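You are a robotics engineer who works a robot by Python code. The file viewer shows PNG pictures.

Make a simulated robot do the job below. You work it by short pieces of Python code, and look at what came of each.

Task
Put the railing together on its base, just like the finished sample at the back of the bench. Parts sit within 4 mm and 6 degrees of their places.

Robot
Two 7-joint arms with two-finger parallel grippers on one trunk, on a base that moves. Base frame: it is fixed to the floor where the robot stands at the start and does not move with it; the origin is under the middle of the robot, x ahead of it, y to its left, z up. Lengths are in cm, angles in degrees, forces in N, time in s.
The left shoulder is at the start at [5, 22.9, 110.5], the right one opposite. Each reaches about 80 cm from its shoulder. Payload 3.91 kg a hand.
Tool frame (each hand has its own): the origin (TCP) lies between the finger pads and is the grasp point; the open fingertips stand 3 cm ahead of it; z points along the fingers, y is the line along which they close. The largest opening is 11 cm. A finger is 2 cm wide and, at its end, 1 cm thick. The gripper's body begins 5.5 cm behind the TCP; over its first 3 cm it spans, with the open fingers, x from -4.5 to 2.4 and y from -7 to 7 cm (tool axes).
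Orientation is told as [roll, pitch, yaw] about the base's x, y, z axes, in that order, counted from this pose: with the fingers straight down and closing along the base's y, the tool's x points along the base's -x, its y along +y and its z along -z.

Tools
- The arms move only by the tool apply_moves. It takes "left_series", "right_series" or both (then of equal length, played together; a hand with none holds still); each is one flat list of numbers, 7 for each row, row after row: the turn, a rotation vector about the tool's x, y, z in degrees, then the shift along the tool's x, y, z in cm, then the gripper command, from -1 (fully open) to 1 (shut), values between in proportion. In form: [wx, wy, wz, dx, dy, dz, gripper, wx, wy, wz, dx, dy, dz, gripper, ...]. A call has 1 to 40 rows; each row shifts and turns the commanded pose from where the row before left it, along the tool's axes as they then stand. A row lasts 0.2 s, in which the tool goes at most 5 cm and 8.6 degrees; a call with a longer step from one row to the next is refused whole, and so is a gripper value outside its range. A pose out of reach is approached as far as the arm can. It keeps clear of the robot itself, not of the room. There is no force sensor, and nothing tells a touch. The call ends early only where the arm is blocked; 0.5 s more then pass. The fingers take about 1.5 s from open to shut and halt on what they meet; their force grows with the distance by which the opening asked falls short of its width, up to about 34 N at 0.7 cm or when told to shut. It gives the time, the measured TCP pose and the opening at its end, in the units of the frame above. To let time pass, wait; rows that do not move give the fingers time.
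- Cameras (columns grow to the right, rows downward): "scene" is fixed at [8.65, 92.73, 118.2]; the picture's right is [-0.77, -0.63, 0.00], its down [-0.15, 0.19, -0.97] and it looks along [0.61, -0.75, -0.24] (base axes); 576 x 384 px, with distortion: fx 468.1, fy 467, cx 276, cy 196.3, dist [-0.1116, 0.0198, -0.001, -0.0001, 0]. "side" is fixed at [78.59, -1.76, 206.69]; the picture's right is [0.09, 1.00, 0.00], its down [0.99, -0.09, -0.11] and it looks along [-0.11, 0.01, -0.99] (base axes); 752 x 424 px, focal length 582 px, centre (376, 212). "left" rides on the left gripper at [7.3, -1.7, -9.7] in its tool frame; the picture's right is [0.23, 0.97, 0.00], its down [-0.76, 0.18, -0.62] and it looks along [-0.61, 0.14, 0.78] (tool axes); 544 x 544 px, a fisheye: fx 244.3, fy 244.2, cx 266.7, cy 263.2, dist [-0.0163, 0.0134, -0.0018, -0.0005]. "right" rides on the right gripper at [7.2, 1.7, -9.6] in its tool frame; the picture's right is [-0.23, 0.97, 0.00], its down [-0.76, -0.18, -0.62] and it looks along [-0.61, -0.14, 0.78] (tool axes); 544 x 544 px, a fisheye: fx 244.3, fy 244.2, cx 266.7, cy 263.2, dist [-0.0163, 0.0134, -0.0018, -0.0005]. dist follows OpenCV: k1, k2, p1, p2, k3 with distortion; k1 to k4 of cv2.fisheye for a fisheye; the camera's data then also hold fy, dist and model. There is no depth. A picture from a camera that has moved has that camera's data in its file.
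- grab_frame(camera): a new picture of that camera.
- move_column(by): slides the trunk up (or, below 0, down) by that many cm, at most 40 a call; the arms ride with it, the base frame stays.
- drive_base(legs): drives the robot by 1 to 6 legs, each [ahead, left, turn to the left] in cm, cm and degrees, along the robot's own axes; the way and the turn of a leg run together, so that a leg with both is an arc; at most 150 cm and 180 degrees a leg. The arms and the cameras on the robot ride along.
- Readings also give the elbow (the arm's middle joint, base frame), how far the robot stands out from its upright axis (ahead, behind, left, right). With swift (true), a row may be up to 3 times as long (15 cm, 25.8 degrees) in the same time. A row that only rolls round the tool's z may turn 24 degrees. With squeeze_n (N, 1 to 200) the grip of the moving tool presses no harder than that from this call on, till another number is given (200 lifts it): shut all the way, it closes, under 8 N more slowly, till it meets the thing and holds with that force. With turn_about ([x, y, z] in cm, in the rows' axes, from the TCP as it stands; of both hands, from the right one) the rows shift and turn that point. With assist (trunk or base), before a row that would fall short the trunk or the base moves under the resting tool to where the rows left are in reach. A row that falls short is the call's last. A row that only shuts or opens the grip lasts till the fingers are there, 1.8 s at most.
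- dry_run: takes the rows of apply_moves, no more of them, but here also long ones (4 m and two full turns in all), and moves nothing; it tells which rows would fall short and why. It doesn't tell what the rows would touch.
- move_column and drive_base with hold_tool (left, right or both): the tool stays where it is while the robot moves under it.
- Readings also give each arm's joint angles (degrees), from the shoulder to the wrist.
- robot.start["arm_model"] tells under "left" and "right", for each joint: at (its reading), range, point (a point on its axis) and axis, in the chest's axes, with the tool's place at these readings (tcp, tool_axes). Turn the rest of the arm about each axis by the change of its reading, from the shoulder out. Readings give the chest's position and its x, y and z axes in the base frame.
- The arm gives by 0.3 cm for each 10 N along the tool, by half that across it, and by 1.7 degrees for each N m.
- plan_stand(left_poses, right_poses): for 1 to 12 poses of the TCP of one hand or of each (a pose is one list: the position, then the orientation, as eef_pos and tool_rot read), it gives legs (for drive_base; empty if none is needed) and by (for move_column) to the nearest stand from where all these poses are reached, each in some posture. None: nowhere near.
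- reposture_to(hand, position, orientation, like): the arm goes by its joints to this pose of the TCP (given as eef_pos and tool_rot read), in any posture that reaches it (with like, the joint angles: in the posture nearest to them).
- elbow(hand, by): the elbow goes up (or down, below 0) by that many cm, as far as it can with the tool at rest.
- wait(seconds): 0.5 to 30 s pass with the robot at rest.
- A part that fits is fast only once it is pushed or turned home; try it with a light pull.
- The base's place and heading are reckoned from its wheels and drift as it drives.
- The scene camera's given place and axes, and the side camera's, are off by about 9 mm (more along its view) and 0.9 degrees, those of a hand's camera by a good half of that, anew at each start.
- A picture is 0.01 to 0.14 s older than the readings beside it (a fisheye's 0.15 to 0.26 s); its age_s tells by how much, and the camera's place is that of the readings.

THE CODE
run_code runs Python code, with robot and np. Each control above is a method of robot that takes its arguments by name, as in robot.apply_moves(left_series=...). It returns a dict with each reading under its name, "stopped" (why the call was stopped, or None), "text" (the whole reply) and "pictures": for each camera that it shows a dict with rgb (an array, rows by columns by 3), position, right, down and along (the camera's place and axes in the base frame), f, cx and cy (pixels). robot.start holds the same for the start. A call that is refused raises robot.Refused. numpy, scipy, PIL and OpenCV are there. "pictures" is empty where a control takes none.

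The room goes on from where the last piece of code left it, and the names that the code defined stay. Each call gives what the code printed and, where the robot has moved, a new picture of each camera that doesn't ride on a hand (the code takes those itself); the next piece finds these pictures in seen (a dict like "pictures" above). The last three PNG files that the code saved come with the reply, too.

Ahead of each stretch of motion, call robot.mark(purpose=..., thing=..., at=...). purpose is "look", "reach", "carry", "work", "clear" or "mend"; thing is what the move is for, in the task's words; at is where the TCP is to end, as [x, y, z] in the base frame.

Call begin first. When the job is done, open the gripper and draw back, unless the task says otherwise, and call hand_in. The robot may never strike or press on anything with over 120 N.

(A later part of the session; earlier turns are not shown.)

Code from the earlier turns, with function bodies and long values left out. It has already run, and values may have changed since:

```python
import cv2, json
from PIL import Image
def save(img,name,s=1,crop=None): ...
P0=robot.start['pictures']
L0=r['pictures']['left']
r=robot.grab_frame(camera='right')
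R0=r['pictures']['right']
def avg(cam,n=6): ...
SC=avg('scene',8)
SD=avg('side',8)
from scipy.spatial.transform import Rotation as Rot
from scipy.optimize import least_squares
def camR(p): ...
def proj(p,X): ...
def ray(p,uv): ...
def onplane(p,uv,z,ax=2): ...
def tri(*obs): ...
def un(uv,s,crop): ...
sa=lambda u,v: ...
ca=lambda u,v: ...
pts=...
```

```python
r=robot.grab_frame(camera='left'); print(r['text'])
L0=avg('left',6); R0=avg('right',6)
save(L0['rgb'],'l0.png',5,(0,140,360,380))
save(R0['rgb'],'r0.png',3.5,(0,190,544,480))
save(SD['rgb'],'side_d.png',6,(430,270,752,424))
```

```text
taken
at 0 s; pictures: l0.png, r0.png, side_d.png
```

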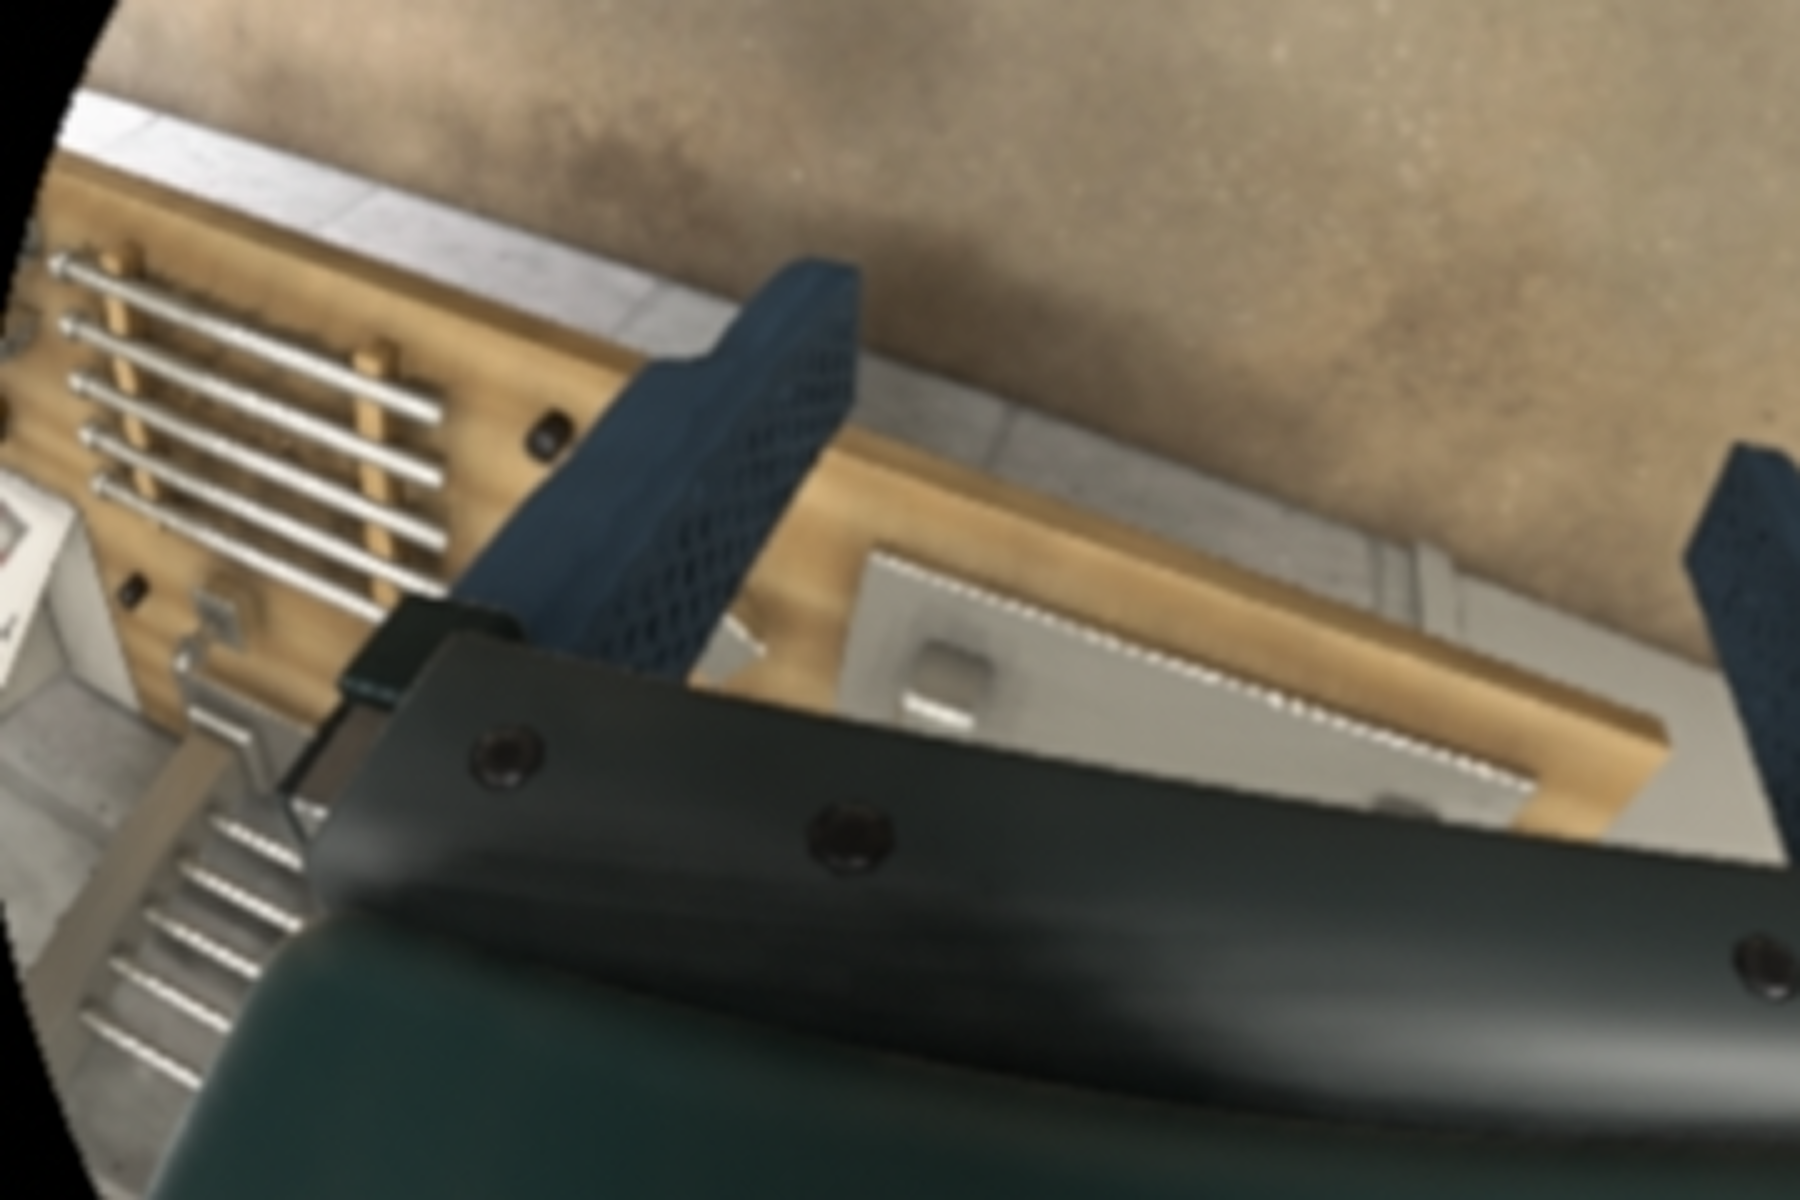

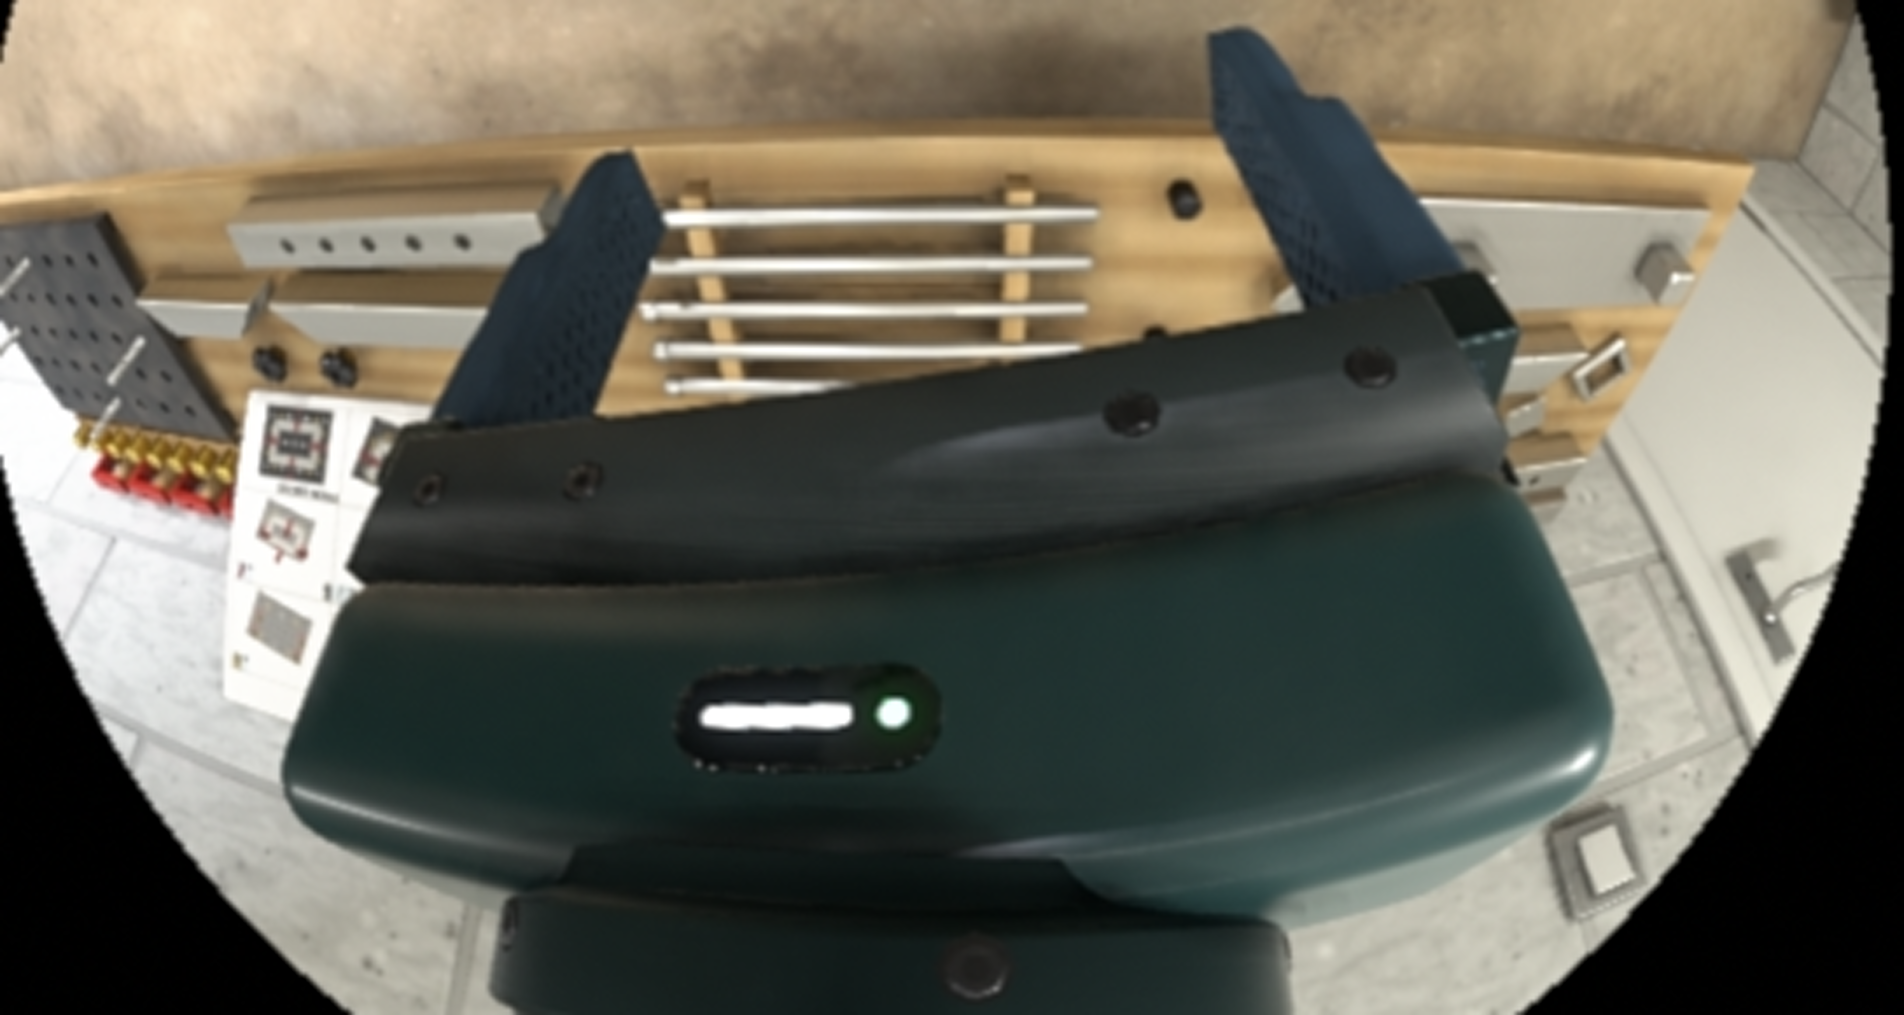

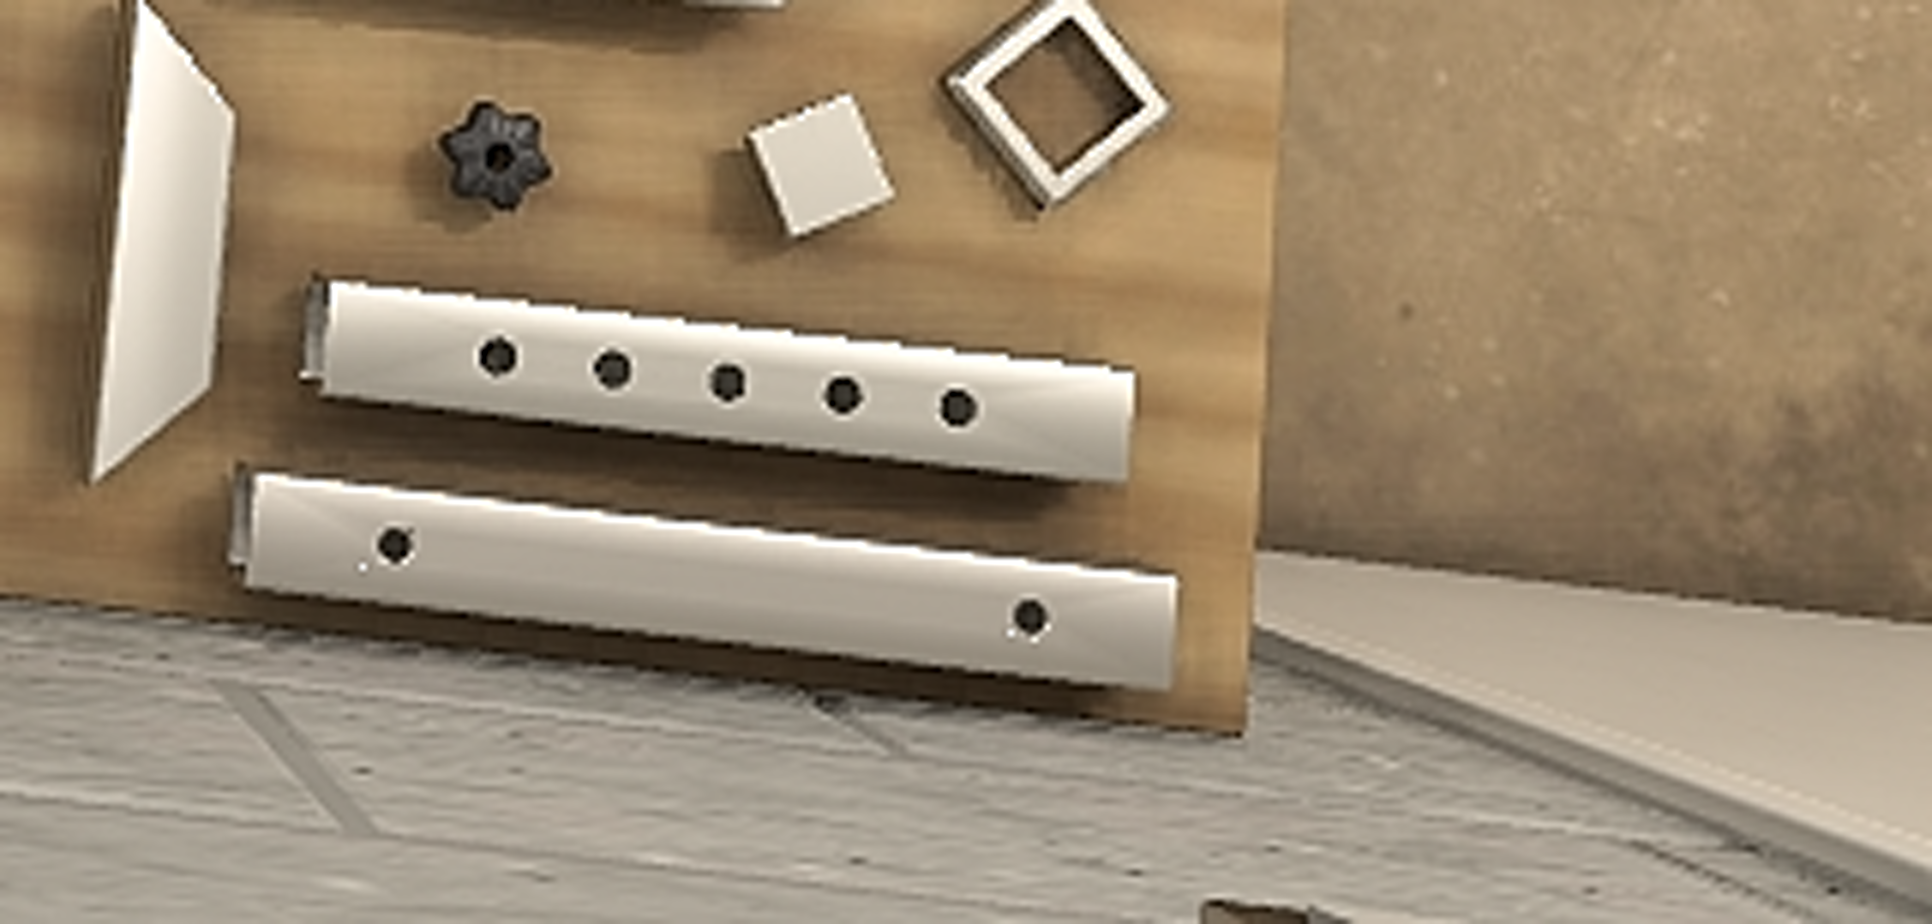

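```python
la=lambda u,v: un((u,v),5,(0,140)); ra=lambda u,v: un((u,v),3.5,(0,190))
sc_=lambda u,v: un((u,v),6,(0,110)); sd_=lambda u,v: un((u,v),6,(430,270))
obs={k:{'SD':a,'SC':b} for k,(a,b) in pts.items()}
def add(k,**kw): obs.setdefault(k,{}).update(kw)
add('base_fl',L=la(1538,787),R=ra(1708,210)); add('base_fr',L=la(875,552)); add('bench_fl',L=la(1670,745),R=ra(1750,168))
add('cap2',L=la(543,440),R=ra(1187,205)); add('rodtip1',L=la(441,414),R=ra(1099,213))
add('rodtip2',L=la(443,481),R=ra(1093,263),SD=sa(645,217),SC=ca(1272,676)); add('rodtip3',L=la(446,544),R=ra(1087,309),SD=sa(637,283),SC=ca(1224,661))
add('cap5',L=la(128,598)); add('pin2',L=la(185,660))
add('A1',R=ra(463,242),SD=sc_(1218,272),SC=ca(1684,546)); add('A3',R=ra(368,244),SD=sc_(996,247)); add('A5',R=ra(288,246),SD=sc_(773,222))
add('sheet_fr',R=ra(250,392),SD=sc_(145,715)); add('sheet_fl',SD=sc_(1298,846),L=la(78,512),SC=ca(1408,548))
add('switch',R=ra(1607,857),SC=np.array([84.5,75.5]))
cams={'SD':SD,'SC':SC,'L':L0,'R':R0}; names=list(obs)
def adj(p,d):
    q=dict(p); R=camR(p)@Rot.from_rotvec(np.radians(d[3:6])).as_matrix()
    q['position']=p['position']+camR(p)@d[:3]; q['right'],q['down'],q['along']=R.T; return q
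X0=np.array([tri(*[(cams[c],uv) for c,uv in obs[k].items()])[0] for k in names])
sig={'SD':[.45,.45,.8,.5,.5,.5],'SC':[.45,.45,.8,.5,.5,.5],'L':[.25,.25,.4,.3,.3,.3],'R':[.25,.25,.4,.3,.3,.3]}
def res(x):
    cs={c:adj(cams[c],x[6*i:6*i+6]) for i,c in enumerate(cams)}; X=x[24:].reshape(-1,3); r=[]
    for i,c in enumerate(cams): r+=list(x[6*i:6*i+6]/sig[c])
    for k,Xk in zip(names,X):
        for c,uv in obs[k].items(): r+=list((proj(cs[c],Xk)[0]-uv)/.5)
    d=dict(zip(names,X))
    for a,b in [('base_fl','base_fr'),('base_fl','base_bl'),('h1','A5'),('r1','A1'),('r2','A3'),('cap1','cap5'),('bench_fl','bench_bl')]: r.append((d[a][2]-d[b][2])/.1)
    return np.array(r)
s=least_squares(res,np.r_[np.zeros(24),X0.ravel()],loss='soft_l1')
cs={c:adj(cams[c],s.x[6*i:6*i+6]) for i,c in enumerate(cams)}; XX=dict(zip(names,s.x[24:].reshape(-1,3)))
print(s.x[:24].reshape(4,6))
for k in names: print(k,XX[k],{c:np.linalg.norm(proj(cs[c],XX[k])[0]-uv).round(1) for c,uv in obs[k].items()})
```

```text
[[ 0.15 -0.2   0.33 -0.15  0.39 -0.07]
 [-0.22  0.41  0.16 -0.35  0.38 -0.1 ]
 [ 0.    0.08  0.19 -0.1  -0.08  0.06]
 [-0.16  0.03 -0.62  0.26  0.26 -0.57]]
base_fl [67.66 54.73 80.51] {'SD': np.float64(0.3), 'SC': np.float64(0.4), 'L': np.float64(0.7), 'R': np.float64(0.3)}
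base_fr [60.92 23.63 80.54] {'SD': np.float64(0.1), 'SC': np.float64(0.4), 'L': np.float64(0.3)}
base_bl [77.22 52.71 80.48] {'SD': np.float64(0.1), 'SC': np.float64(0.1)}
cap1 [58.59 13.35 81.09] {'SD': np.float64(0.1), 'SC': np.float64(0.3)}
cap2 [58.    7.92 80.91] {'SD': np.float64(0.4), 'SC': np.float64(0.9), 'L': np.float64(0.5), 'R': np.float64(0.3)}
cap3 [69.76  5.61 81.08] {'SD': np.float64(0.0), 'SC': np.float64(0.0)}
cap4 [76.23 -0.98 81.05] {'SD': np.float64(0.0), 'SC': np.float64(0.0)}
cap5 [ 75.06 -30.55  81.04] {'SD': np.float64(0.2), 'SC': np.float64(0.4), 'L': np.float64(0.2)}
bench_fl [65.41 61.14 78.91] {'SD': np.float64(0.3), 'SC': np.float64(0.1), 'L': np.float64(0.4), 'R': np.float64(0.6)}
bench_bl [107.93  52.55  78.94] {'SD': np.float64(0.2), 'SC': np.float64(0.2)}
h1 [95.07 42.39 83.19] {'SD': np.float64(0.2), 'SC': np.float64(0.3)}
h5 [91.88 26.69 83.09] {'SD': np.float64(0.1), 'SC': np.float64(0.1)}
r1 [102.36  44.    83.15] {'SD': np.float64(0.2), 'SC': np.float64(0.2)}
r2 [97.95 22.38 83.18] {'SD': np.float64(0.3), 'SC': np.float64(0.4)}
pin1 [75.88 -6.73 85.54] {'SD': np.float64(0.1), 'SC': np.float64(0.1)}
pin2 [ 73.64 -19.62  85.44] {'SD': np.float64(0.2), 'SC': np.float64(0.5), 'L': np.float64(0.3)}
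rodtip1 [57.23  2.64 81.23] {'SD': np.float64(0.1), 'SC': np.float64(0.5), 'L': np.float64(0.5), 'R': np.float64(0.2)}
rodtip5 [71.33 -0.28 81.02] {'SD': np.float64(0.1), 'SC': np.float64(0.1)}
srail_fl [ 89.63   1.89 115.76] {'SD': np.float64(0.1), 'SC': np.float64(0.3)}
rodtip2 [60.77  1.89 81.28] {'L': np.float64(0.2), 'R': np.float64(0.1), 'SD': np.float64(0.3), 'SC': np.float64(0.5)}
rodtip3 [64.4   1.16 81.28] {'L': np.float64(0.4), 'R': np.float64(0.0), 'SD': np.float64(0.1), 'SC': np.float64(0.4)}
A1 [ 49.24 -35.49  83.16] {'R': np.float64(0.2), 'SD': np.float64(0.1), 'SC': np.float64(0.4)}
A3 [ 47.65 -43.33  83.18] {'R': np.float64(0.0), 'SD': np.float64(0.0)}
A5 [ 46.03 -51.2   83.18] {'R': np.float64(0.1), 'SD': np.float64(0.0)}
sheet_fr [ 61.3  -75.9   79.85] {'R': np.float64(0.1), 'SD': np.float64(0.1)}
sheet_fl [ 69.9  -34.74  79.66] {'SD': np.float64(0.6), 'L': np.float64(0.5), 'SC': np.float64(0.7)}
switch [103.94  40.19 118.66] {'R': np.float64(0.3), 'SC': np.float64(0.2)}
at 0 s; pictures: none, as the robot has not moved
```

```python
SDc,SCc=cs['SD'],cs['SC']
dSD,dSC=s.x[:6].copy(),s.x[6:12].copy()
e=XX['base_fl']-XX['base_fr']; print('base yaw',np.degrees(np.arctan2(-e[0],e[1])),np.linalg.norm(e))
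e=XX['bench_bl']-XX['bench_fl']; print('bench yaw',np.degrees(np.arctan2(e[1],e[0])))
# bench frame B: X=v (into bench), Y=u (left), origin at centre of the railing's base
yawB=-12.1
RB=Rot.from_euler('z',yawB,degrees=True).as_matrix()
OB=(XX['base_fr']+XX['base_bl'])/2; OB[2]=0
toB=lambda X:(np.array(X)-OB)@RB
frB=lambda X:np.array(X)@RB.T+OB
def camB(p):
    q=dict(p); q['position']=toB(p['position']); R=RB.T@camR(p); q['right'],q['down'],q['along']=R.T; return q
SDb,SCb=camB(SDc),camB(SCc)
print(OB)
for k in names: print(k,toB(XX[k]))
def ortho(p,z,xr,yr,s=20,name=None,grid=5):
    xs=np.arange(xr[1],xr[0],-1/s); ys=np.arange(yr[1],yr[0],-1/s)
    G=np.stack([np.repeat(xs,len(ys)),np.tile(ys,len(xs)),np.full(len(xs)*len(ys),z)],1)
    uv=proj(p,G).reshape(len(xs),len(ys),2).astype(np.float32)
    im=cv2.remap(p['rgb'],uv[...,0],uv[...,1],cv2.INTER_CUBIC)
    if grid:
        ov=im.copy()
        for x in np.arange(np.ceil(xr[0]/grid)*grid,xr[1],grid):
            r=int(round((xr[1]-x)*s)); cv2.line(ov,(0,r),(im.shape[1],r),(0,255,255),1); cv2.putText(im,'%g'%x,(2,r-2),0,.5,(255,0,0),1); cv2.putText(ov,'%g'%x,(2,r-2),0,.5,(255,0,0),1)
        for y in np.arange(np.ceil(yr[0]/grid)*grid,yr[1],grid):
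            c=int(round((yr[1]-y)*s)); cv2.line(ov,(c,0),(c,im.shape[0]),(0,255,255),1); cv2.putText(im,'%g'%y,(c+2,14),0,.5,(255,0,0),1); cv2.putText(ov,'%g'%y,(c+2,14),0,.5,(255,0,0),1)
        im=cv2.addWeighted(im,.65,ov,.35,0)
    if name: save(im,name)
    return im
ortho(SDb,82,(-12,40),(-110,26),14,'top.png');
```

```text
base yaw -12.221847030474066 31.82112420750906
bench yaw -11.424280538569292
[69.07 38.17  0.  ]
base_fl [-4.85 15.9  80.51]
base_fr [ -4.92 -15.92  80.54]
base_bl [ 4.92 15.92 80.48]
cap1 [ -5.05 -26.47  81.09]
cap2 [ -4.48 -31.9   80.91]
cap3 [  7.5  -31.69  81.08]
cap4 [ 15.21 -36.78  81.05]
cap5 [ 20.26 -65.93  81.04]
bench_fl [-8.39 21.7  78.91]
bench_bl [34.98 22.21 78.94]
h1 [24.53  9.57 83.19]
h5 [24.7  -6.45 83.09]
r1 [31.32 12.67 83.15]
r2 [31.54 -9.38 83.18]
pin1 [ 16.07 -42.47  85.54]
pin2 [ 16.58 -55.54  85.44]
rodtip1 [ -4.13 -37.23  81.23]
rodtip5 [ 10.27 -37.12  81.02]
srail_fl [ 27.71 -31.16 115.76]
rodtip2 [ -0.52 -37.21  81.28]
rodtip3 [  3.19 -37.16  81.28]
A1 [ -3.95 -76.18  83.16]
A3 [ -3.87 -84.18  83.18]
A5 [ -3.79 -92.21  83.18]
sheet_fr [  16.31 -113.17   79.85]
sheet_fl [ 16.09 -71.12  79.66]
switch [ 33.67   9.28 118.66]
at 0 s; pictures: top.png
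```

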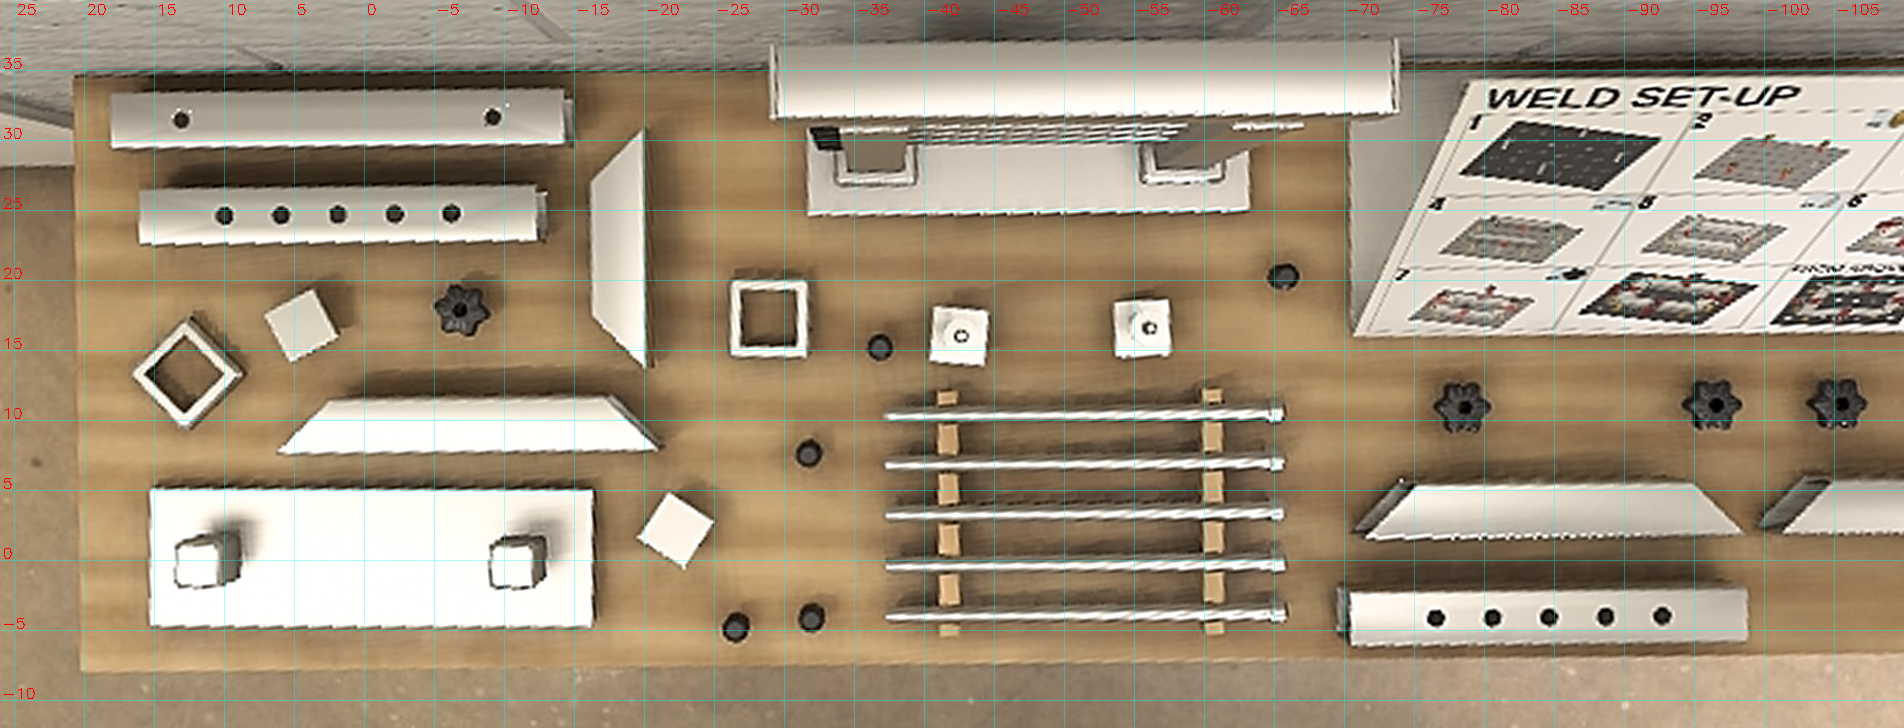

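```python
import time
AM=robot.start['arm_model']
def rotm(a,t):
    K=np.array([[0,-a[2],a[1]],[a[2],0,-a[0]],[-a[1],a[0],0]]); return np.eye(3)+np.sin(t)*K+(1-np.cos(t))*K@K
ARM={}
for h in ('left','right'):
    m=AM[h]; A=np.array(m['axis']); A/=np.linalg.norm(A,axis=1)[:,None]
    u,_,vt=np.linalg.svd(np.array(m['tool_axes']).T)
    ARM[h]=dict(at=np.array(m['at']),rng=np.array(m['range']),P=np.array(m['point']),A=A,tcp=np.array(m['tcp']),R=u@vt)
def fk(h,q):
    m=ARM[h]; R=np.eye(3); t=np.zeros(3); Ps=[];As=[]
    for i in range(7):
        Ps.append(R@m['P'][i]+t); As.append(R@m['A'][i])
        Ri=rotm(m['A'][i],np.radians(q[i]-m['at'][i])); t=t+R@(m['P'][i]-Ri@m['P'][i]); R=R@Ri
    return R@m['tcp']+t,R@m['R'],np.array(Ps),np.array(As)
for h in ARM:
    p,R,Ps,As=fk(h,np.zeros(7)); print(h,p,'\n',R,'\n',np.hstack([Ps,As]))
R0tool=np.diag([-1.,1,-1])
def rpy2R(r): return Rot.from_euler('xyz',r,degrees=True).as_matrix()@R0tool
def R2rpy(R): return Rot.from_matrix(R@R0tool.T).as_euler('xyz',degrees=True)
r=robot.dry_run(left_series=[0,0,0,-10,0,5,-1, 0,30,0,-50,0,5,-1]); print(r)
```

```text
left [  4.99  22.91 -80.  ] 
 [[-1. -0. -0.]
 [-0.  1.  0.]
 [ 0.  0. -1.]] 
 [[  5.    16.46   0.     0.    -1.     0.  ]
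 [  5.    22.9    0.     1.     0.    -0.  ]
 [  5.    22.9   -9.3   -0.    -0.     1.  ]
 [  7.    22.9  -30.99  -0.    -1.    -0.  ]
 [  5.    22.9  -40.6   -0.    -0.     1.  ]
 [  4.99  22.91 -61.    -0.    -1.    -0.  ]
 [  4.99  22.91 -66.5    0.    -0.     1.  ]]
right [  5.02 -22.89 -80.  ] 
 [[-1. -0. -0.]
 [-0.  1.  0.]
 [ 0.  0. -1.]] 
 [[  5.   -16.46   0.     0.    -1.     0.  ]
 [  5.   -22.9    0.    -1.     0.    -0.  ]
 [  5.01 -22.9   -9.3   -0.     0.    -1.  ]
 [  7.01 -22.89 -31.    -0.    -1.    -0.  ]
 [  5.02 -22.9  -40.59  -0.     0.    -1.  ]
 [  5.01 -22.9  -61.     0.    -1.    -0.  ]
 [  5.01 -22.9  -66.5   -0.     0.    -1.  ]]
{'stopped': None, 'text': 'left hand would fall short: row 2 (row 2: joint 1, 2 at its end (1 is at the shoulder); short by 38.9 cm and 23.0 degrees; no clear posture reaches the last pose from here; it does with the base 60.0 cm ahead and 0.0 to the left; with assist the robot looks for a place from which the rows are in reach)', 'left hand would fall short': 'row 2 (row 2: joint 1, 2 at its end (1 is at the shoulder); short by 38.9 cm and 23.0 degrees; no clear posture reaches the last pose from here; it does with the base 60.0 cm ahead and 0.0 to the left; with assist the robot looks for a place from which the rows are in reach)', 'pictures': {}}
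at 0 s; pictures: scene, side
```

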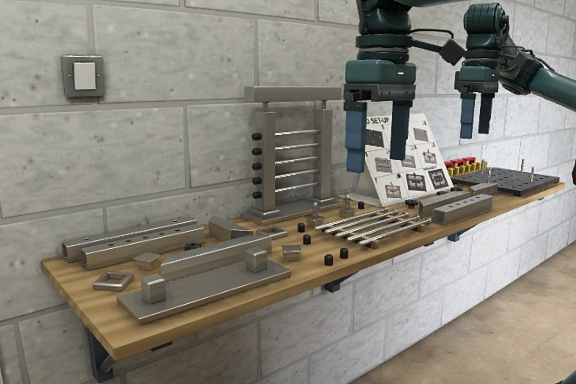

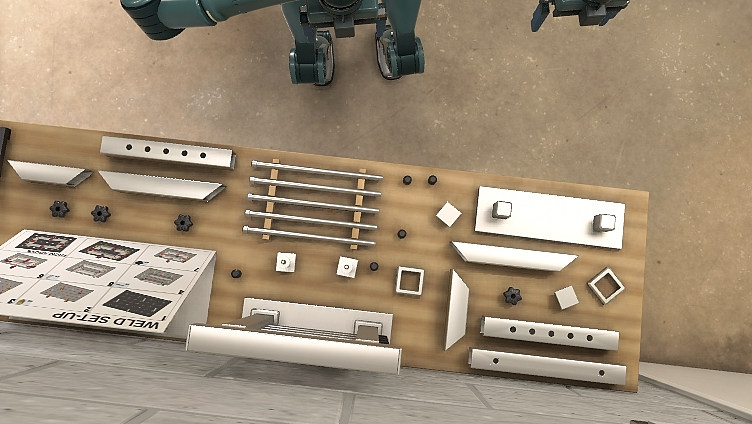

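```python
def Rx(t): c,s=np.cos(t),np.sin(t); return np.array([[1,0,0],[0,c,-s],[0,s,c]])
def Ry(t): c,s=np.cos(t),np.sin(t); return np.array([[c,0,s],[0,1,0],[-s,0,c]])
def Rz(t): c,s=np.cos(t),np.sin(t); return np.array([[c,-s,0],[s,c,0],[0,0,1]])
rad=np.radians; deg=np.degrees
RNG=ARM['left']['rng']
wrap=lambda a:(a+180)%360-180
def ik_all(h,p,R,sw=np.arange(-180,180,6)):
    """p,R in chest axes. returns rows: swivel, q(7), elbow(3); swivel 0 = elbow down, + = outward"""
    sg=1 if h=='left' else -1
    S=np.array([5,22.9*sg,0]); W=p-19*R[:,2]; d=W-S; L=np.linalg.norm(d)
    a=np.array([2,0,-31.]); b=np.array([-2,0,-30.]); la_,lb=np.linalg.norm(a),np.linalg.norm(b)
    c=(L*L-la_**2-lb**2)/(2*la_*lb)
    if abs(c)>1: return np.zeros((0,11))
    q4=np.arccos(c)+np.arctan2(2,31)+np.arctan2(2,30)
    if not RNG[3,0]<=deg(q4)<=RNG[3,1]: return np.zeros((0,11))
    R4=Ry(-q4); w0=a+R4@b; n0=w0/L; e0=a-n0*(a@n0); e0/=np.linalg.norm(e0); F0=np.array([n0,e0,np.cross(n0,e0)]).T
    n=d/L; dn=np.array([0,0,-1.])+n*n[2]; dn/=np.linalg.norm(dn); out=np.cross(n,dn)*sg
    o=[]
    for s_ in sw:
        e=np.cos(rad(s_))*dn+np.sin(rad(s_))*out; Rs=np.array([n,e,np.cross(n,e)]).T@F0.T
        # Rs=Ry(-q1)Rx(sg q2)Rz(sg q3)
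        b0=np.arcsin(np.clip(-Rs[1,2],-1,1))
        for bb in (b0,np.pi-b0):
            cb=np.cos(bb); aa=np.arctan2(Rs[0,2]/cb,Rs[2,2]/cb); cc=np.arctan2(Rs[1,0]/cb,Rs[1,1]/cb)
            q123=wrap(deg(np.array([-aa,sg*bb,sg*cc])))
            if np.any(q123<RNG[:3,0]) or np.any(q123>RNG[:3,1]): continue
            M=(Rs@R4).T@R@R0tool.T
            t=np.arccos(np.clip(M[2,2],-1,1))
            for tt in (t,-t):
                st=np.sin(tt)+1e-12; a5=np.arctan2(M[1,2]/st,M[0,2]/st); a7=np.arctan2(M[2,1]/st,-M[2,0]/st)
                q567=deg(np.array([sg*a5,-tt,sg*a7]))
                if np.any(q567<RNG[4:,0]) or np.any(q567>RNG[4:,1]): continue
                o.append(np.r_[s_,q123,deg(q4),q567,S+Rs@a])
    return np.array(o).reshape(-1,11)
for h in ARM:
    p,R,_,_=fk(h,ARM[h]['at']); o=ik_all(h,p,R,np.arange(-180,180,1.)); i=np.argmin(np.abs(o[:,1:8]-ARM[h]['at']).sum(1)); print(h,o[i],ARM[h]['at'])
def TR(z,x):
    z=np.array(z,float); z/=np.linalg.norm(z); x=np.array(x,float); x=x-z*(x@z); x/=np.linalg.norm(x); return np.array([x,np.cross(z,x),z]).T
def tochest(st,p,R):
    Rr=Rz(rad(st[2])); return Rr.T@(np.array(p,float)-[st[0],st[1],st[3]]),Rr.T@R
def margin(q): return np.minimum(q-RNG[:,0],RNG[:,1]-q).min(-1)
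def show(h,st,p,R,name=''):
    o=ik_all(h,*tochest(st,p,R))
    if not len(o): print(name,h,'NO'); return
    txt=''
    for sgn in (1,-1):
        oo=o[(o[:,6]*sgn>0)]
        if len(oo):
            m=margin(oo[:,1:8]); i=np.argmax(m); ok=oo[m>5]
            txt+=' | j6%+d: m%3.0f sw%4.0f [%s] q%s'%(sgn,m[i],oo[i,0],('%d..%d'%(ok[:,0].min(),ok[:,0].max()) if len(ok) else ''),np.round(oo[i,1:8]).astype(int))
    print('%-10s'%name,txt)
s45=np.sqrt(.5)
def poses():
    return {'right':{
 'postA45':((-3.9,-84.2,82.3),TR((0,-s45,-s45),(0,-1,1))),'postA0+':((-3.9,-84.2,82.3),TR((0,0,-1),(0,1,0))),'postA0-':((-3.9,-84.2,82.3),TR((0,0,-1),(0,-1,0))),
 'postA45+':((-3.9,-84.2,82.3),TR((0,s45,-s45),(0,1,1))),
 'putA_h':((0,-11,95),TR((0,1,0),(0,0,1))),'putA_hd':((0,-11,95),TR((0,1,0),(0,0,-1))),'putA45':((0,-11,95),TR((0,1,-1),(0,1,1))),'putA45d':((0,-11,95),TR((0,1,-1),(0,-1,-1))),
 'rod1':((-4,-64.4,82.5),TR((0,1,-1),(0,1,1))),'rod5':((10.3,-64.4,82.5),TR((0,1,-1),(0,1,1))),
 'rodin_lo':((0,-16,87.6),TR((0,1,-1),(0,1,1))),'rodin_hi':((0,-16,103.6),TR((0,1,-1),(0,1,1))),
 'collar1':((17.3,-28.8,82.3),TR((0,0,-1),(-1,0,0))),'sad2':((16.5,-55.5,83),TR((0,0,-1),(-1,0,0))),'sadputL':((0,11,111),TR((0,0,-1),(-1,0,0))),
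 'plugR':((0,-18,114),TR((0,1,0),(0,0,1)))},
 'left':{'collar2':((13.3,12.7,82.3),TR((0,0,-1),(-1,1,0))),'postB0':((24.6,1.6,82.3),TR((0,0,-1),(0,-1,0))),'postB0+':((24.6,1.6,82.3),TR((0,0,-1),(0,1,0))),
 'postB45':((24.6,1.6,82.3),TR((0,1,-1),(0,-1,-1))),'putB_h':((0,11,95),TR((0,-1,0),(0,0,1))),'putB45':((0,11,95),TR((0,-1,-1),(0,-1,1))),
 'rail':((27,1.6,82.5),TR((.17,0,-1),(0,1,0))),'cap4':((15.2,-36.8,83),TR((0,0,-1),(0,-1,0))),'cap1':((-5,-26.5,83),TR((0,0,-1),(0,-1,0))),
 'capin_lo':((0,19,86.3),TR((0,-1,0),(0,0,1))),'capin_hi':((0,19,102.3),TR((0,-1,0),(0,0,1))),'plugL':((0,19,114),TR((0,-1,0),(0,0,1)))}}
for st in [(-32,-22,0,110.5),(-32,-5,0,110.5)]:
    print(st)
    for h,d in poses().items():
        for k,(p,R) in d.items(): show(h,st,p,R,k)
```

```text
left [112.    -4.84 123.54  17.83 107.07 125.27 -90.25  24.     8.39  48.4   17.42] [ -4.87 123.49  17.9  107.06 125.23 -90.3   24.02]
right [ 90.   108.35  17.93 -73.86 102.16 -67.43 106.57 -89.87  33.38 -30.61  10.  ] [108.42  17.95 -73.95 102.17 -67.37 106.49 -89.89]
(-32, -22, 0, 110.5)
postA45     | j6+1: m 30 sw 138 [-150..174] q[ -18  110  -30  111 -134   65  139] | j6-1: m 33 sw 114 [-180..174] q[ 56  98 -88 111  38 -78 -57]
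postA0+     | j6+1: m 46 sw 108 [-180..174] q[  70  101  -92   88  -85   69 -103] | j6-1: m 46 sw 108 [-162..162] q[ 70 101 -92  88  95 -69  77]
postA0-     | j6+1: m 46 sw 108 [-180..174] q[ 70 101 -92  88 -85  69  77] | j6-1: m 46 sw 108 [-120..162] q[  70  101  -92   88   95  -69 -103]
postA45+    | j6+1: m 14 sw 138 [96..138] q[  83   78 -133   35  -21  101 -147] | j6-1: m 13 sw 126 [-138..138] q[  68   79 -106   35  148 -102   36]
putA_h      | j6+1: m 25 sw  12 [-18..126] q[  10    6  -35  119 -103   56  -49] | j6-1: m 25 sw  12 [-18..132] q[ 10   6 -35 119  77 -56 131]
putA_hd     | j6+1: m 25 sw  12 [-18..132] q[  10    6  -35  119 -103   56  131] | j6-1: m 25 sw  12 [-18..126] q[ 10   6 -35 119  77 -56 -49]
putA45      | j6+1: m 24 sw  36 [6..162] q[  44    6  -51  120 -121   88   -6] | j6-1: m 15 sw 144 [6..162] q[ 131    3 -132  120  -98   -3   36]
putA45d     | j6+1: m 15 sw 144 [6..162] q[ 131    3 -132  120   82    3   36] | j6-1: m 24 sw  36 [6..162] q[ 44   6 -51 120  59 -88  -6]
rod1        | j6+1: m 45 sw 114 [-132..174] q[  67   99  -98   99  -42   69 -113] | j6-1: m 28 sw 108 [-180..174] q[  93  100 -119   99  133  -72   71]
rod5        | j6+1: m 39 sw 108 [-144..120] q[  77   74 -102   71  -39   76 -109] | j6-1: m 33 sw  96 [-144..120] q[ 52  74 -68  71 131 -81  76]
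rodin_lo    | j6+1: m 21 sw  18 [-6..138] q[  20    7  -38  123 -130   94  -27] | j6-1: m 20 sw 120 [-6..138] q[ 107   21 -127  123   59  -13 -147]
rodin_hi    | j6+1: m 19 sw  42 [24..156] q[  57   12  -43  125 -104   93    3] | j6-1: m 17 sw 132 [126..156] q[ 137   23 -123  125  147  -17  150]
collar1     | j6+1: m 41 sw 102 [48..138] q[  89   20 -106   84  -89   74 -116] | j6-1: m 41 sw 102 [48..138] q[  89   20 -106   84   91  -74   64]
sad2        | j6+1: m 26 sw 102 [-138..138] q[  91   57 -107   91  -90   74 -146] | j6-1: m 40 sw 102 [-138..138] q[  91   57 -107   91   90  -74   34]
sadputL right NO
plugR       | j6+1: m 12 sw   0 [-6..138] q[  32   -9  -14  132 -106   86  -14] | j6-1: m 12 sw  84 [-6..138] q[ 87  47 -79 132 126 -10 149]
collar2     | j6+1: m 10 sw  60 [-138..144] q[  36   51  -32   98 -119  104  162] | j6-1: m 39 sw 102 [-138..144] q[  91   63 -108   98   88  -73  -10]
postB0      | j6+1: m 40 sw 102 [36..132] q[  88   34 -104   69  -86   75  -55] | j6-1: m 40 sw 102 [36..132] q[  88   34 -104   69   94  -75  125]
postB0+     | j6+1: m 40 sw 102 [36..132] q[  88   34 -104   69  -86   75  125] | j6-1: m 40 sw 102 [36..132] q[  88   34 -104   69   94  -75  -55]
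postB45     | j6+1: m 20 sw 120 [-12..138] q[  90   11 -123   59 -102   95  -40] | j6-1: m 20 sw 120 [-12..138] q[  90   11 -123   59   78  -95  140]
putB_h      | j6+1: m 32 sw 114 [36..174] q[   9   93  -41   99    2   83 -122] | j6-1: m 19 sw  60 [-180..174] q[-14  53  20  99 145 -95  97]
putB45      | j6+1: m 28 sw  78 [-168..156] q[-32  76  37 116 -56  84 -72] | j6-1: m 28 sw  78 [-168..120] q[-32  76  37 116 124 -84 108]
rail        | j6+1: m 44 sw  96 [-30..132] q[ 84  36 -97  72 -98  70 128] | j6-1: m 45 sw  96 [-30..132] q[ 84  36 -97  72  82 -70 -52]
cap4        | j6+1: m  6 sw  84 [72..96] q[ 79 -17 -91  49 -99  85 -23] | j6-1: m  6 sw  84 [72..96] q[ 79 -17 -91  49  81 -85 157]
cap1        | j6+1: m 29 sw  90 [60..150] q[  82    6 -101  115 -102   83   21] | j6-1: m 15 sw 114 [66..150] q[ 101   -1 -115  115   90  -63 -157]
capin_lo    | j6+1: m 16 sw 120 [72..132] q[  39   81  -79   71   -2   99 -130] | j6-1: m 10 sw  84 [72..90] q[  -7   64   -5   71  153 -105   71]
capin_hi    | j6+1: m 17 sw 102 [48..162] q[  83   96  -99   88   -1   98 -106] | j6-1: m 10 sw  60 [48..162] q[ -11   62   28   88  154 -105  103]
plugL       | j6+1: m 17 sw  84 [30..138] q[ 98  98 -90  90   0  98 -83] | j6-1: m  9 sw 132 [30..138] q[   2  121  -32   90 -153 -106   64]
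(-32, -5, 0, 110.5)
postA45     | j6+1: m 44 sw -78 [-180..174] q[ 68  21  99  75 120  40 -14] | j6-1: m 53 sw 120 [-180..174] q[ 44  94 -78  75  49 -53 -80]
postA0+ right NO
postA0- right NO
postA45+ right NO
putA_h      | j6+1: m 18 sw   0 [-18..114] q[ -1   0   4 126 -87  94 -55] | j6-1: m 18 sw   0 [-18..114] q[ -1   0   4 126  93 -94 125]
putA_hd     | j6+1: m 18 sw   0 [-18..114] q[ -1   0   4 126 -87  94 125] | j6-1: m 18 sw   0 [-18..114] q[ -1   0   4 126  93 -94 -55]
putA45      | j6+1: m 10 sw  30 [24..126] q[  27   24  -21  134 -103  101  -21] | j6-1: m 10 sw  30 [24..126] q[  27   24  -21  134   77 -101  159]
putA45d     | j6+1: m 10 sw  30 [24..126] q[  27   24  -21  134 -103  101  159] | j6-1: m 10 sw  30 [24..126] q[  27   24  -21  134   77 -101  -21]
rod1        | j6+1: m 19 sw 120 [84..126] q[  64   86  -97   51  -36   96 -137] | j6-1: m 19 sw 120 [-150..126] q[ 64  86 -97  51 144 -96  43]
rod5 right NO
rodin_lo    | j6+1: m 12 sw  30 [18..138] q[   8   27  -11  132 -106   98  -41] | j6-1: m 12 sw  30 [18..126] q[  8  27 -11 132  74 -98 139]
rodin_hi    | j6+1: m 11 sw  36 [30..138] q[ 42  34 -14 133 -82 101 -12] | j6-1: m 11 sw  66 [42..120] q[ 60  59 -41 133 110 -74 161]
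collar1     | j6+1: m 39 sw 102 [48..126] q[  90   45 -107   92  -91   73 -133] | j6-1: m 40 sw 102 [48..126] q[  90   45 -107   92   89  -73   47]
sad2        | j6+1: m 26 sw-120 [-144..162] q[ 98   3 120  70  70  65 114] | j6-1: m 40 sw 102 [-144..162] q[  87   66 -103   70   94  -75    4]
sadputL     | j6+1: m 10 sw 120 [90..156] q[127 -13 -91  74 -53  91 -93] | j6-1: m 10 sw 120 [90..156] q[127 -13 -91  74 127 -91  87]
plugR       | j6+1: m 12 sw  -6 [-12..138] q[ 33   5  18 132 -74 100 -13] | j6-1: m 12 sw  18 [-6..138] q[ 28  26   9 132 115 -79 159]
collar2     | j6+1: m  8 sw 108 [84..126] q[  96   39 -115  102  -89   68 -164] | j6-1: m 39 sw 102 [54..132] q[  91   41 -108  102   87  -73   16]
postB0      | j6+1: m 35 sw  96 [24..138] q[ 84  12 -99  60 -90  79 -42] | j6-1: m 34 sw 102 [18..138] q[  87   11 -105   60   95  -76  138]
postB0+     | j6+1: m 34 sw 102 [24..138] q[  87   11 -105   60  -85   76  138] | j6-1: m 35 sw  96 [18..138] q[ 84  12 -99  60  90 -79 -42]
postB45 left NO
putB_h      | j6+1: m 23 sw  24 [0..150] q[ -4  21  13 121 -66  90 -60] | j6-1: m 23 sw  24 [0..156] q[ -4  21  13 121 114 -90 120]
putB45      | j6+1: m 11 sw  36 [30..144] q[ 17  37  -2 133 -88 102 -33] | j6-1: m 11 sw  36 [30..120] q[  17   37   -2  133   92 -102  147]
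rail        | j6+1: m 32 sw  78 [30..138] q[  75   13  -81   63 -113   82  140] | j6-1: m 36 sw  84 [-6..138] q[ 78  13 -87  63  72 -79 -39]
cap4 left NO
cap1 left NO
capin_lo    | j6+1: m 42 sw  84 [24..126] q[  -9   63  -15  102  -27   72 -108] | j6-1: m 29 sw  60 [24..90] q[-13  45   3 102 135 -83  88]
capin_hi    | j6+1: m 26 sw  36 [6..162] q[ -1  38  22 118 -47  88 -55] | j6-1: m 26 sw  36 [6..162] q[ -1  38  22 118 133 -88 125]
plugL       | j6+1: m 24 sw  18 [-6..144] q[ 23  35  25 120 -48  91 -28] | j6-1: m 24 sw  24 [-6..144] q[ 21  39  24 120 135 -87 148]
at 0 s; pictures: none, as the robot has not moved
```

```python
def segdist(a,b,c,d,n=12):
    t=np.linspace(0,1,n)[:,None]; A=a+(b-a)*t; v=d-c; s_=np.clip((A-c)@v/(v@v),0,1); return np.linalg.norm(A-(c+s_[:,None]*v),axis=1).min()
POSTS=[(np.array([0,y,80.]),np.array([0,y,108.3])) for y in (-11,11)]
def best(h,st,p,R,sgn=1,obst=POSTS,sw=np.arange(-10,140,10)):
    o=ik_all(h,*tochest(st,p,R),sw); o=o[o[:,6]*sgn>0]
    if not len(o): return -10,None
    Rr=Rz(rad(st[2])); C=np.array([st[0],st[1],st[3]]); W=np.array(p)-19*R[:,2]; S=Rr@[5,22.9*(1 if h=='left' else -1),0]+C
    m=np.minimum(margin(o[:,1:8]),o[:,4]-15)
    for i in range(len(o)):
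        E=Rr@o[i,8:]+C
        for c,d in obst:
            cl=min(segdist(E,W,c,d),segdist(S,E,c,d))-8
            m[i]=min(m[i],cl*4)
    i=np.argmax(m); return m[i],o[i]
t20=rad(20)
need=[('right','postA',(-3.9,-87,83),TR((0,-np.sin(t20),-np.cos(t20)),(0,-1,0)),[]),('right','putA',(0,-12,92),TR((0,np.cos(t20),-np.sin(t20)),(0,0,-1)),[]),
('right','rod5',(10.3,-64.4,82.5),TR((0,1,-1),(0,1,1)),[]),('right','rodhi',(0,-16,103.6),TR((0,1,-1),(0,1,1)),[]),('right','rodlo',(0,-16,87.6),TR((0,1,-1),(0,1,1)),[]),
('left','postB',(24.6,4,83),TR((0,np.sin(t20),-np.cos(t20)),(0,1,0)),[]),
('left','cap4',(15.2,-36.8,83),TR((0,0,-1),(0,-1,0)),POSTS),('left','cap1',(-5,-26.5,83),TR((0,0,-1),(0,-1,0)),POSTS),
('left','capl',(0,20,86.3),TR((0,-1,0),(0,0,1)),[]),('left','caph',(0,20,102.3),TR((0,-1,0),(0,0,1)),[])]
resu=[]
for X in (-36,-33,-30):
  for Y in (-26,-22,-18,-14):
    for hd in (-20,-10,0):
      for z in (104,110.5,117):
        st=(X,Y,hd,z); ms=[best(h,st,p,R,1,ob)[0] for h,k,p,R,ob in need]; resu.append((min(ms),st,np.round(ms)))
resu.sort(key=lambda a:-a[0])
for a in resu[:15]: print(a)
save(SC['rgb'],'scene_c.png',6,(330,0,576,180))
```

```text
(np.float64(6.799405658014564), (-30, -22, -20, 117), array([46., 34., 28., 30., 34., 28., 12.,  9.,  7.,  8.]))
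(np.float64(6.56883441543129), (-30, -18, -20, 117), array([49., 37.,  8., 27., 35., 23., 10.,  7., 10., 16.]))
(np.float64(4.890144294887307), (-33, -22, -20, 117), array([46., 32.,  9., 32., 32., 31., 10.,  5.,  6.,  9.]))
(np.float64(3.0509514917991893), (-30, -22, -10, 117), array([48., 33., 41., 22., 31., 31.,  7.,  3., 10., 13.]))
(np.float64(0.549072990679079), (-30, -26, -10, 117), array([42., 30., 44., 27., 35., 32., 11.,  5.,  1.,  5.]))
(np.float64(0.3002037935298745), (-30, -18, -10, 117), array([53., 29., 32., 18., 27., 27.,  2.,  0., 19., 20.]))
(np.float64(-0.5952857969844203), (-30, -26, 0, 117), array([41., 30., 50., 19., 27., 33.,  6., -1.,  1.,  7.]))
(np.float64(-0.7203856523915739), (-33, -22, -10, 117), array([46., 39., 33., 28., 36., 34.,  4., -1.,  9., 13.]))
(np.float64(-1.2674875045692389), (-30, -18, -20, 110.5), array([43., 31., 25., 28., 30., 24., -1.,  1.,  9., 14.]))
(np.float64(-2.0277124493240457), (-30, -22, -20, 110.5), array([41., 31., 35., 32., 33., 25., -2.,  4.,  6.,  7.]))
(np.float64(-2.671154636138798), (-30, -26, -10, 110.5), array([41., 30., 42., 28., 30., 29., -3., -2.,  4.,  4.]))
(np.float64(-2.9504710728165335), (-33, -22, -20, 110.5), array([41., 33., 26., 32., 32., 26., -3., -2.,  5.,  8.]))
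(np.float64(-3.0946435580415823), (-36, -22, -10, 117), array([46., 41., 18., 35., 41., 35., -1., -3.,  7., 13.]))
(np.float64(-4.318653926952372), (-33, -18, -10, 117), array([49., 35., 17., 25., 33., 31., -4., -3., 18., 21.]))
(np.float64(-4.465449032201818), (-30, -22, -10, 110.5), array([41., 27., 37., 24., 25., 29., -4., -4., 11., 12.]))
at 0 s; pictures: scene_c.png
```

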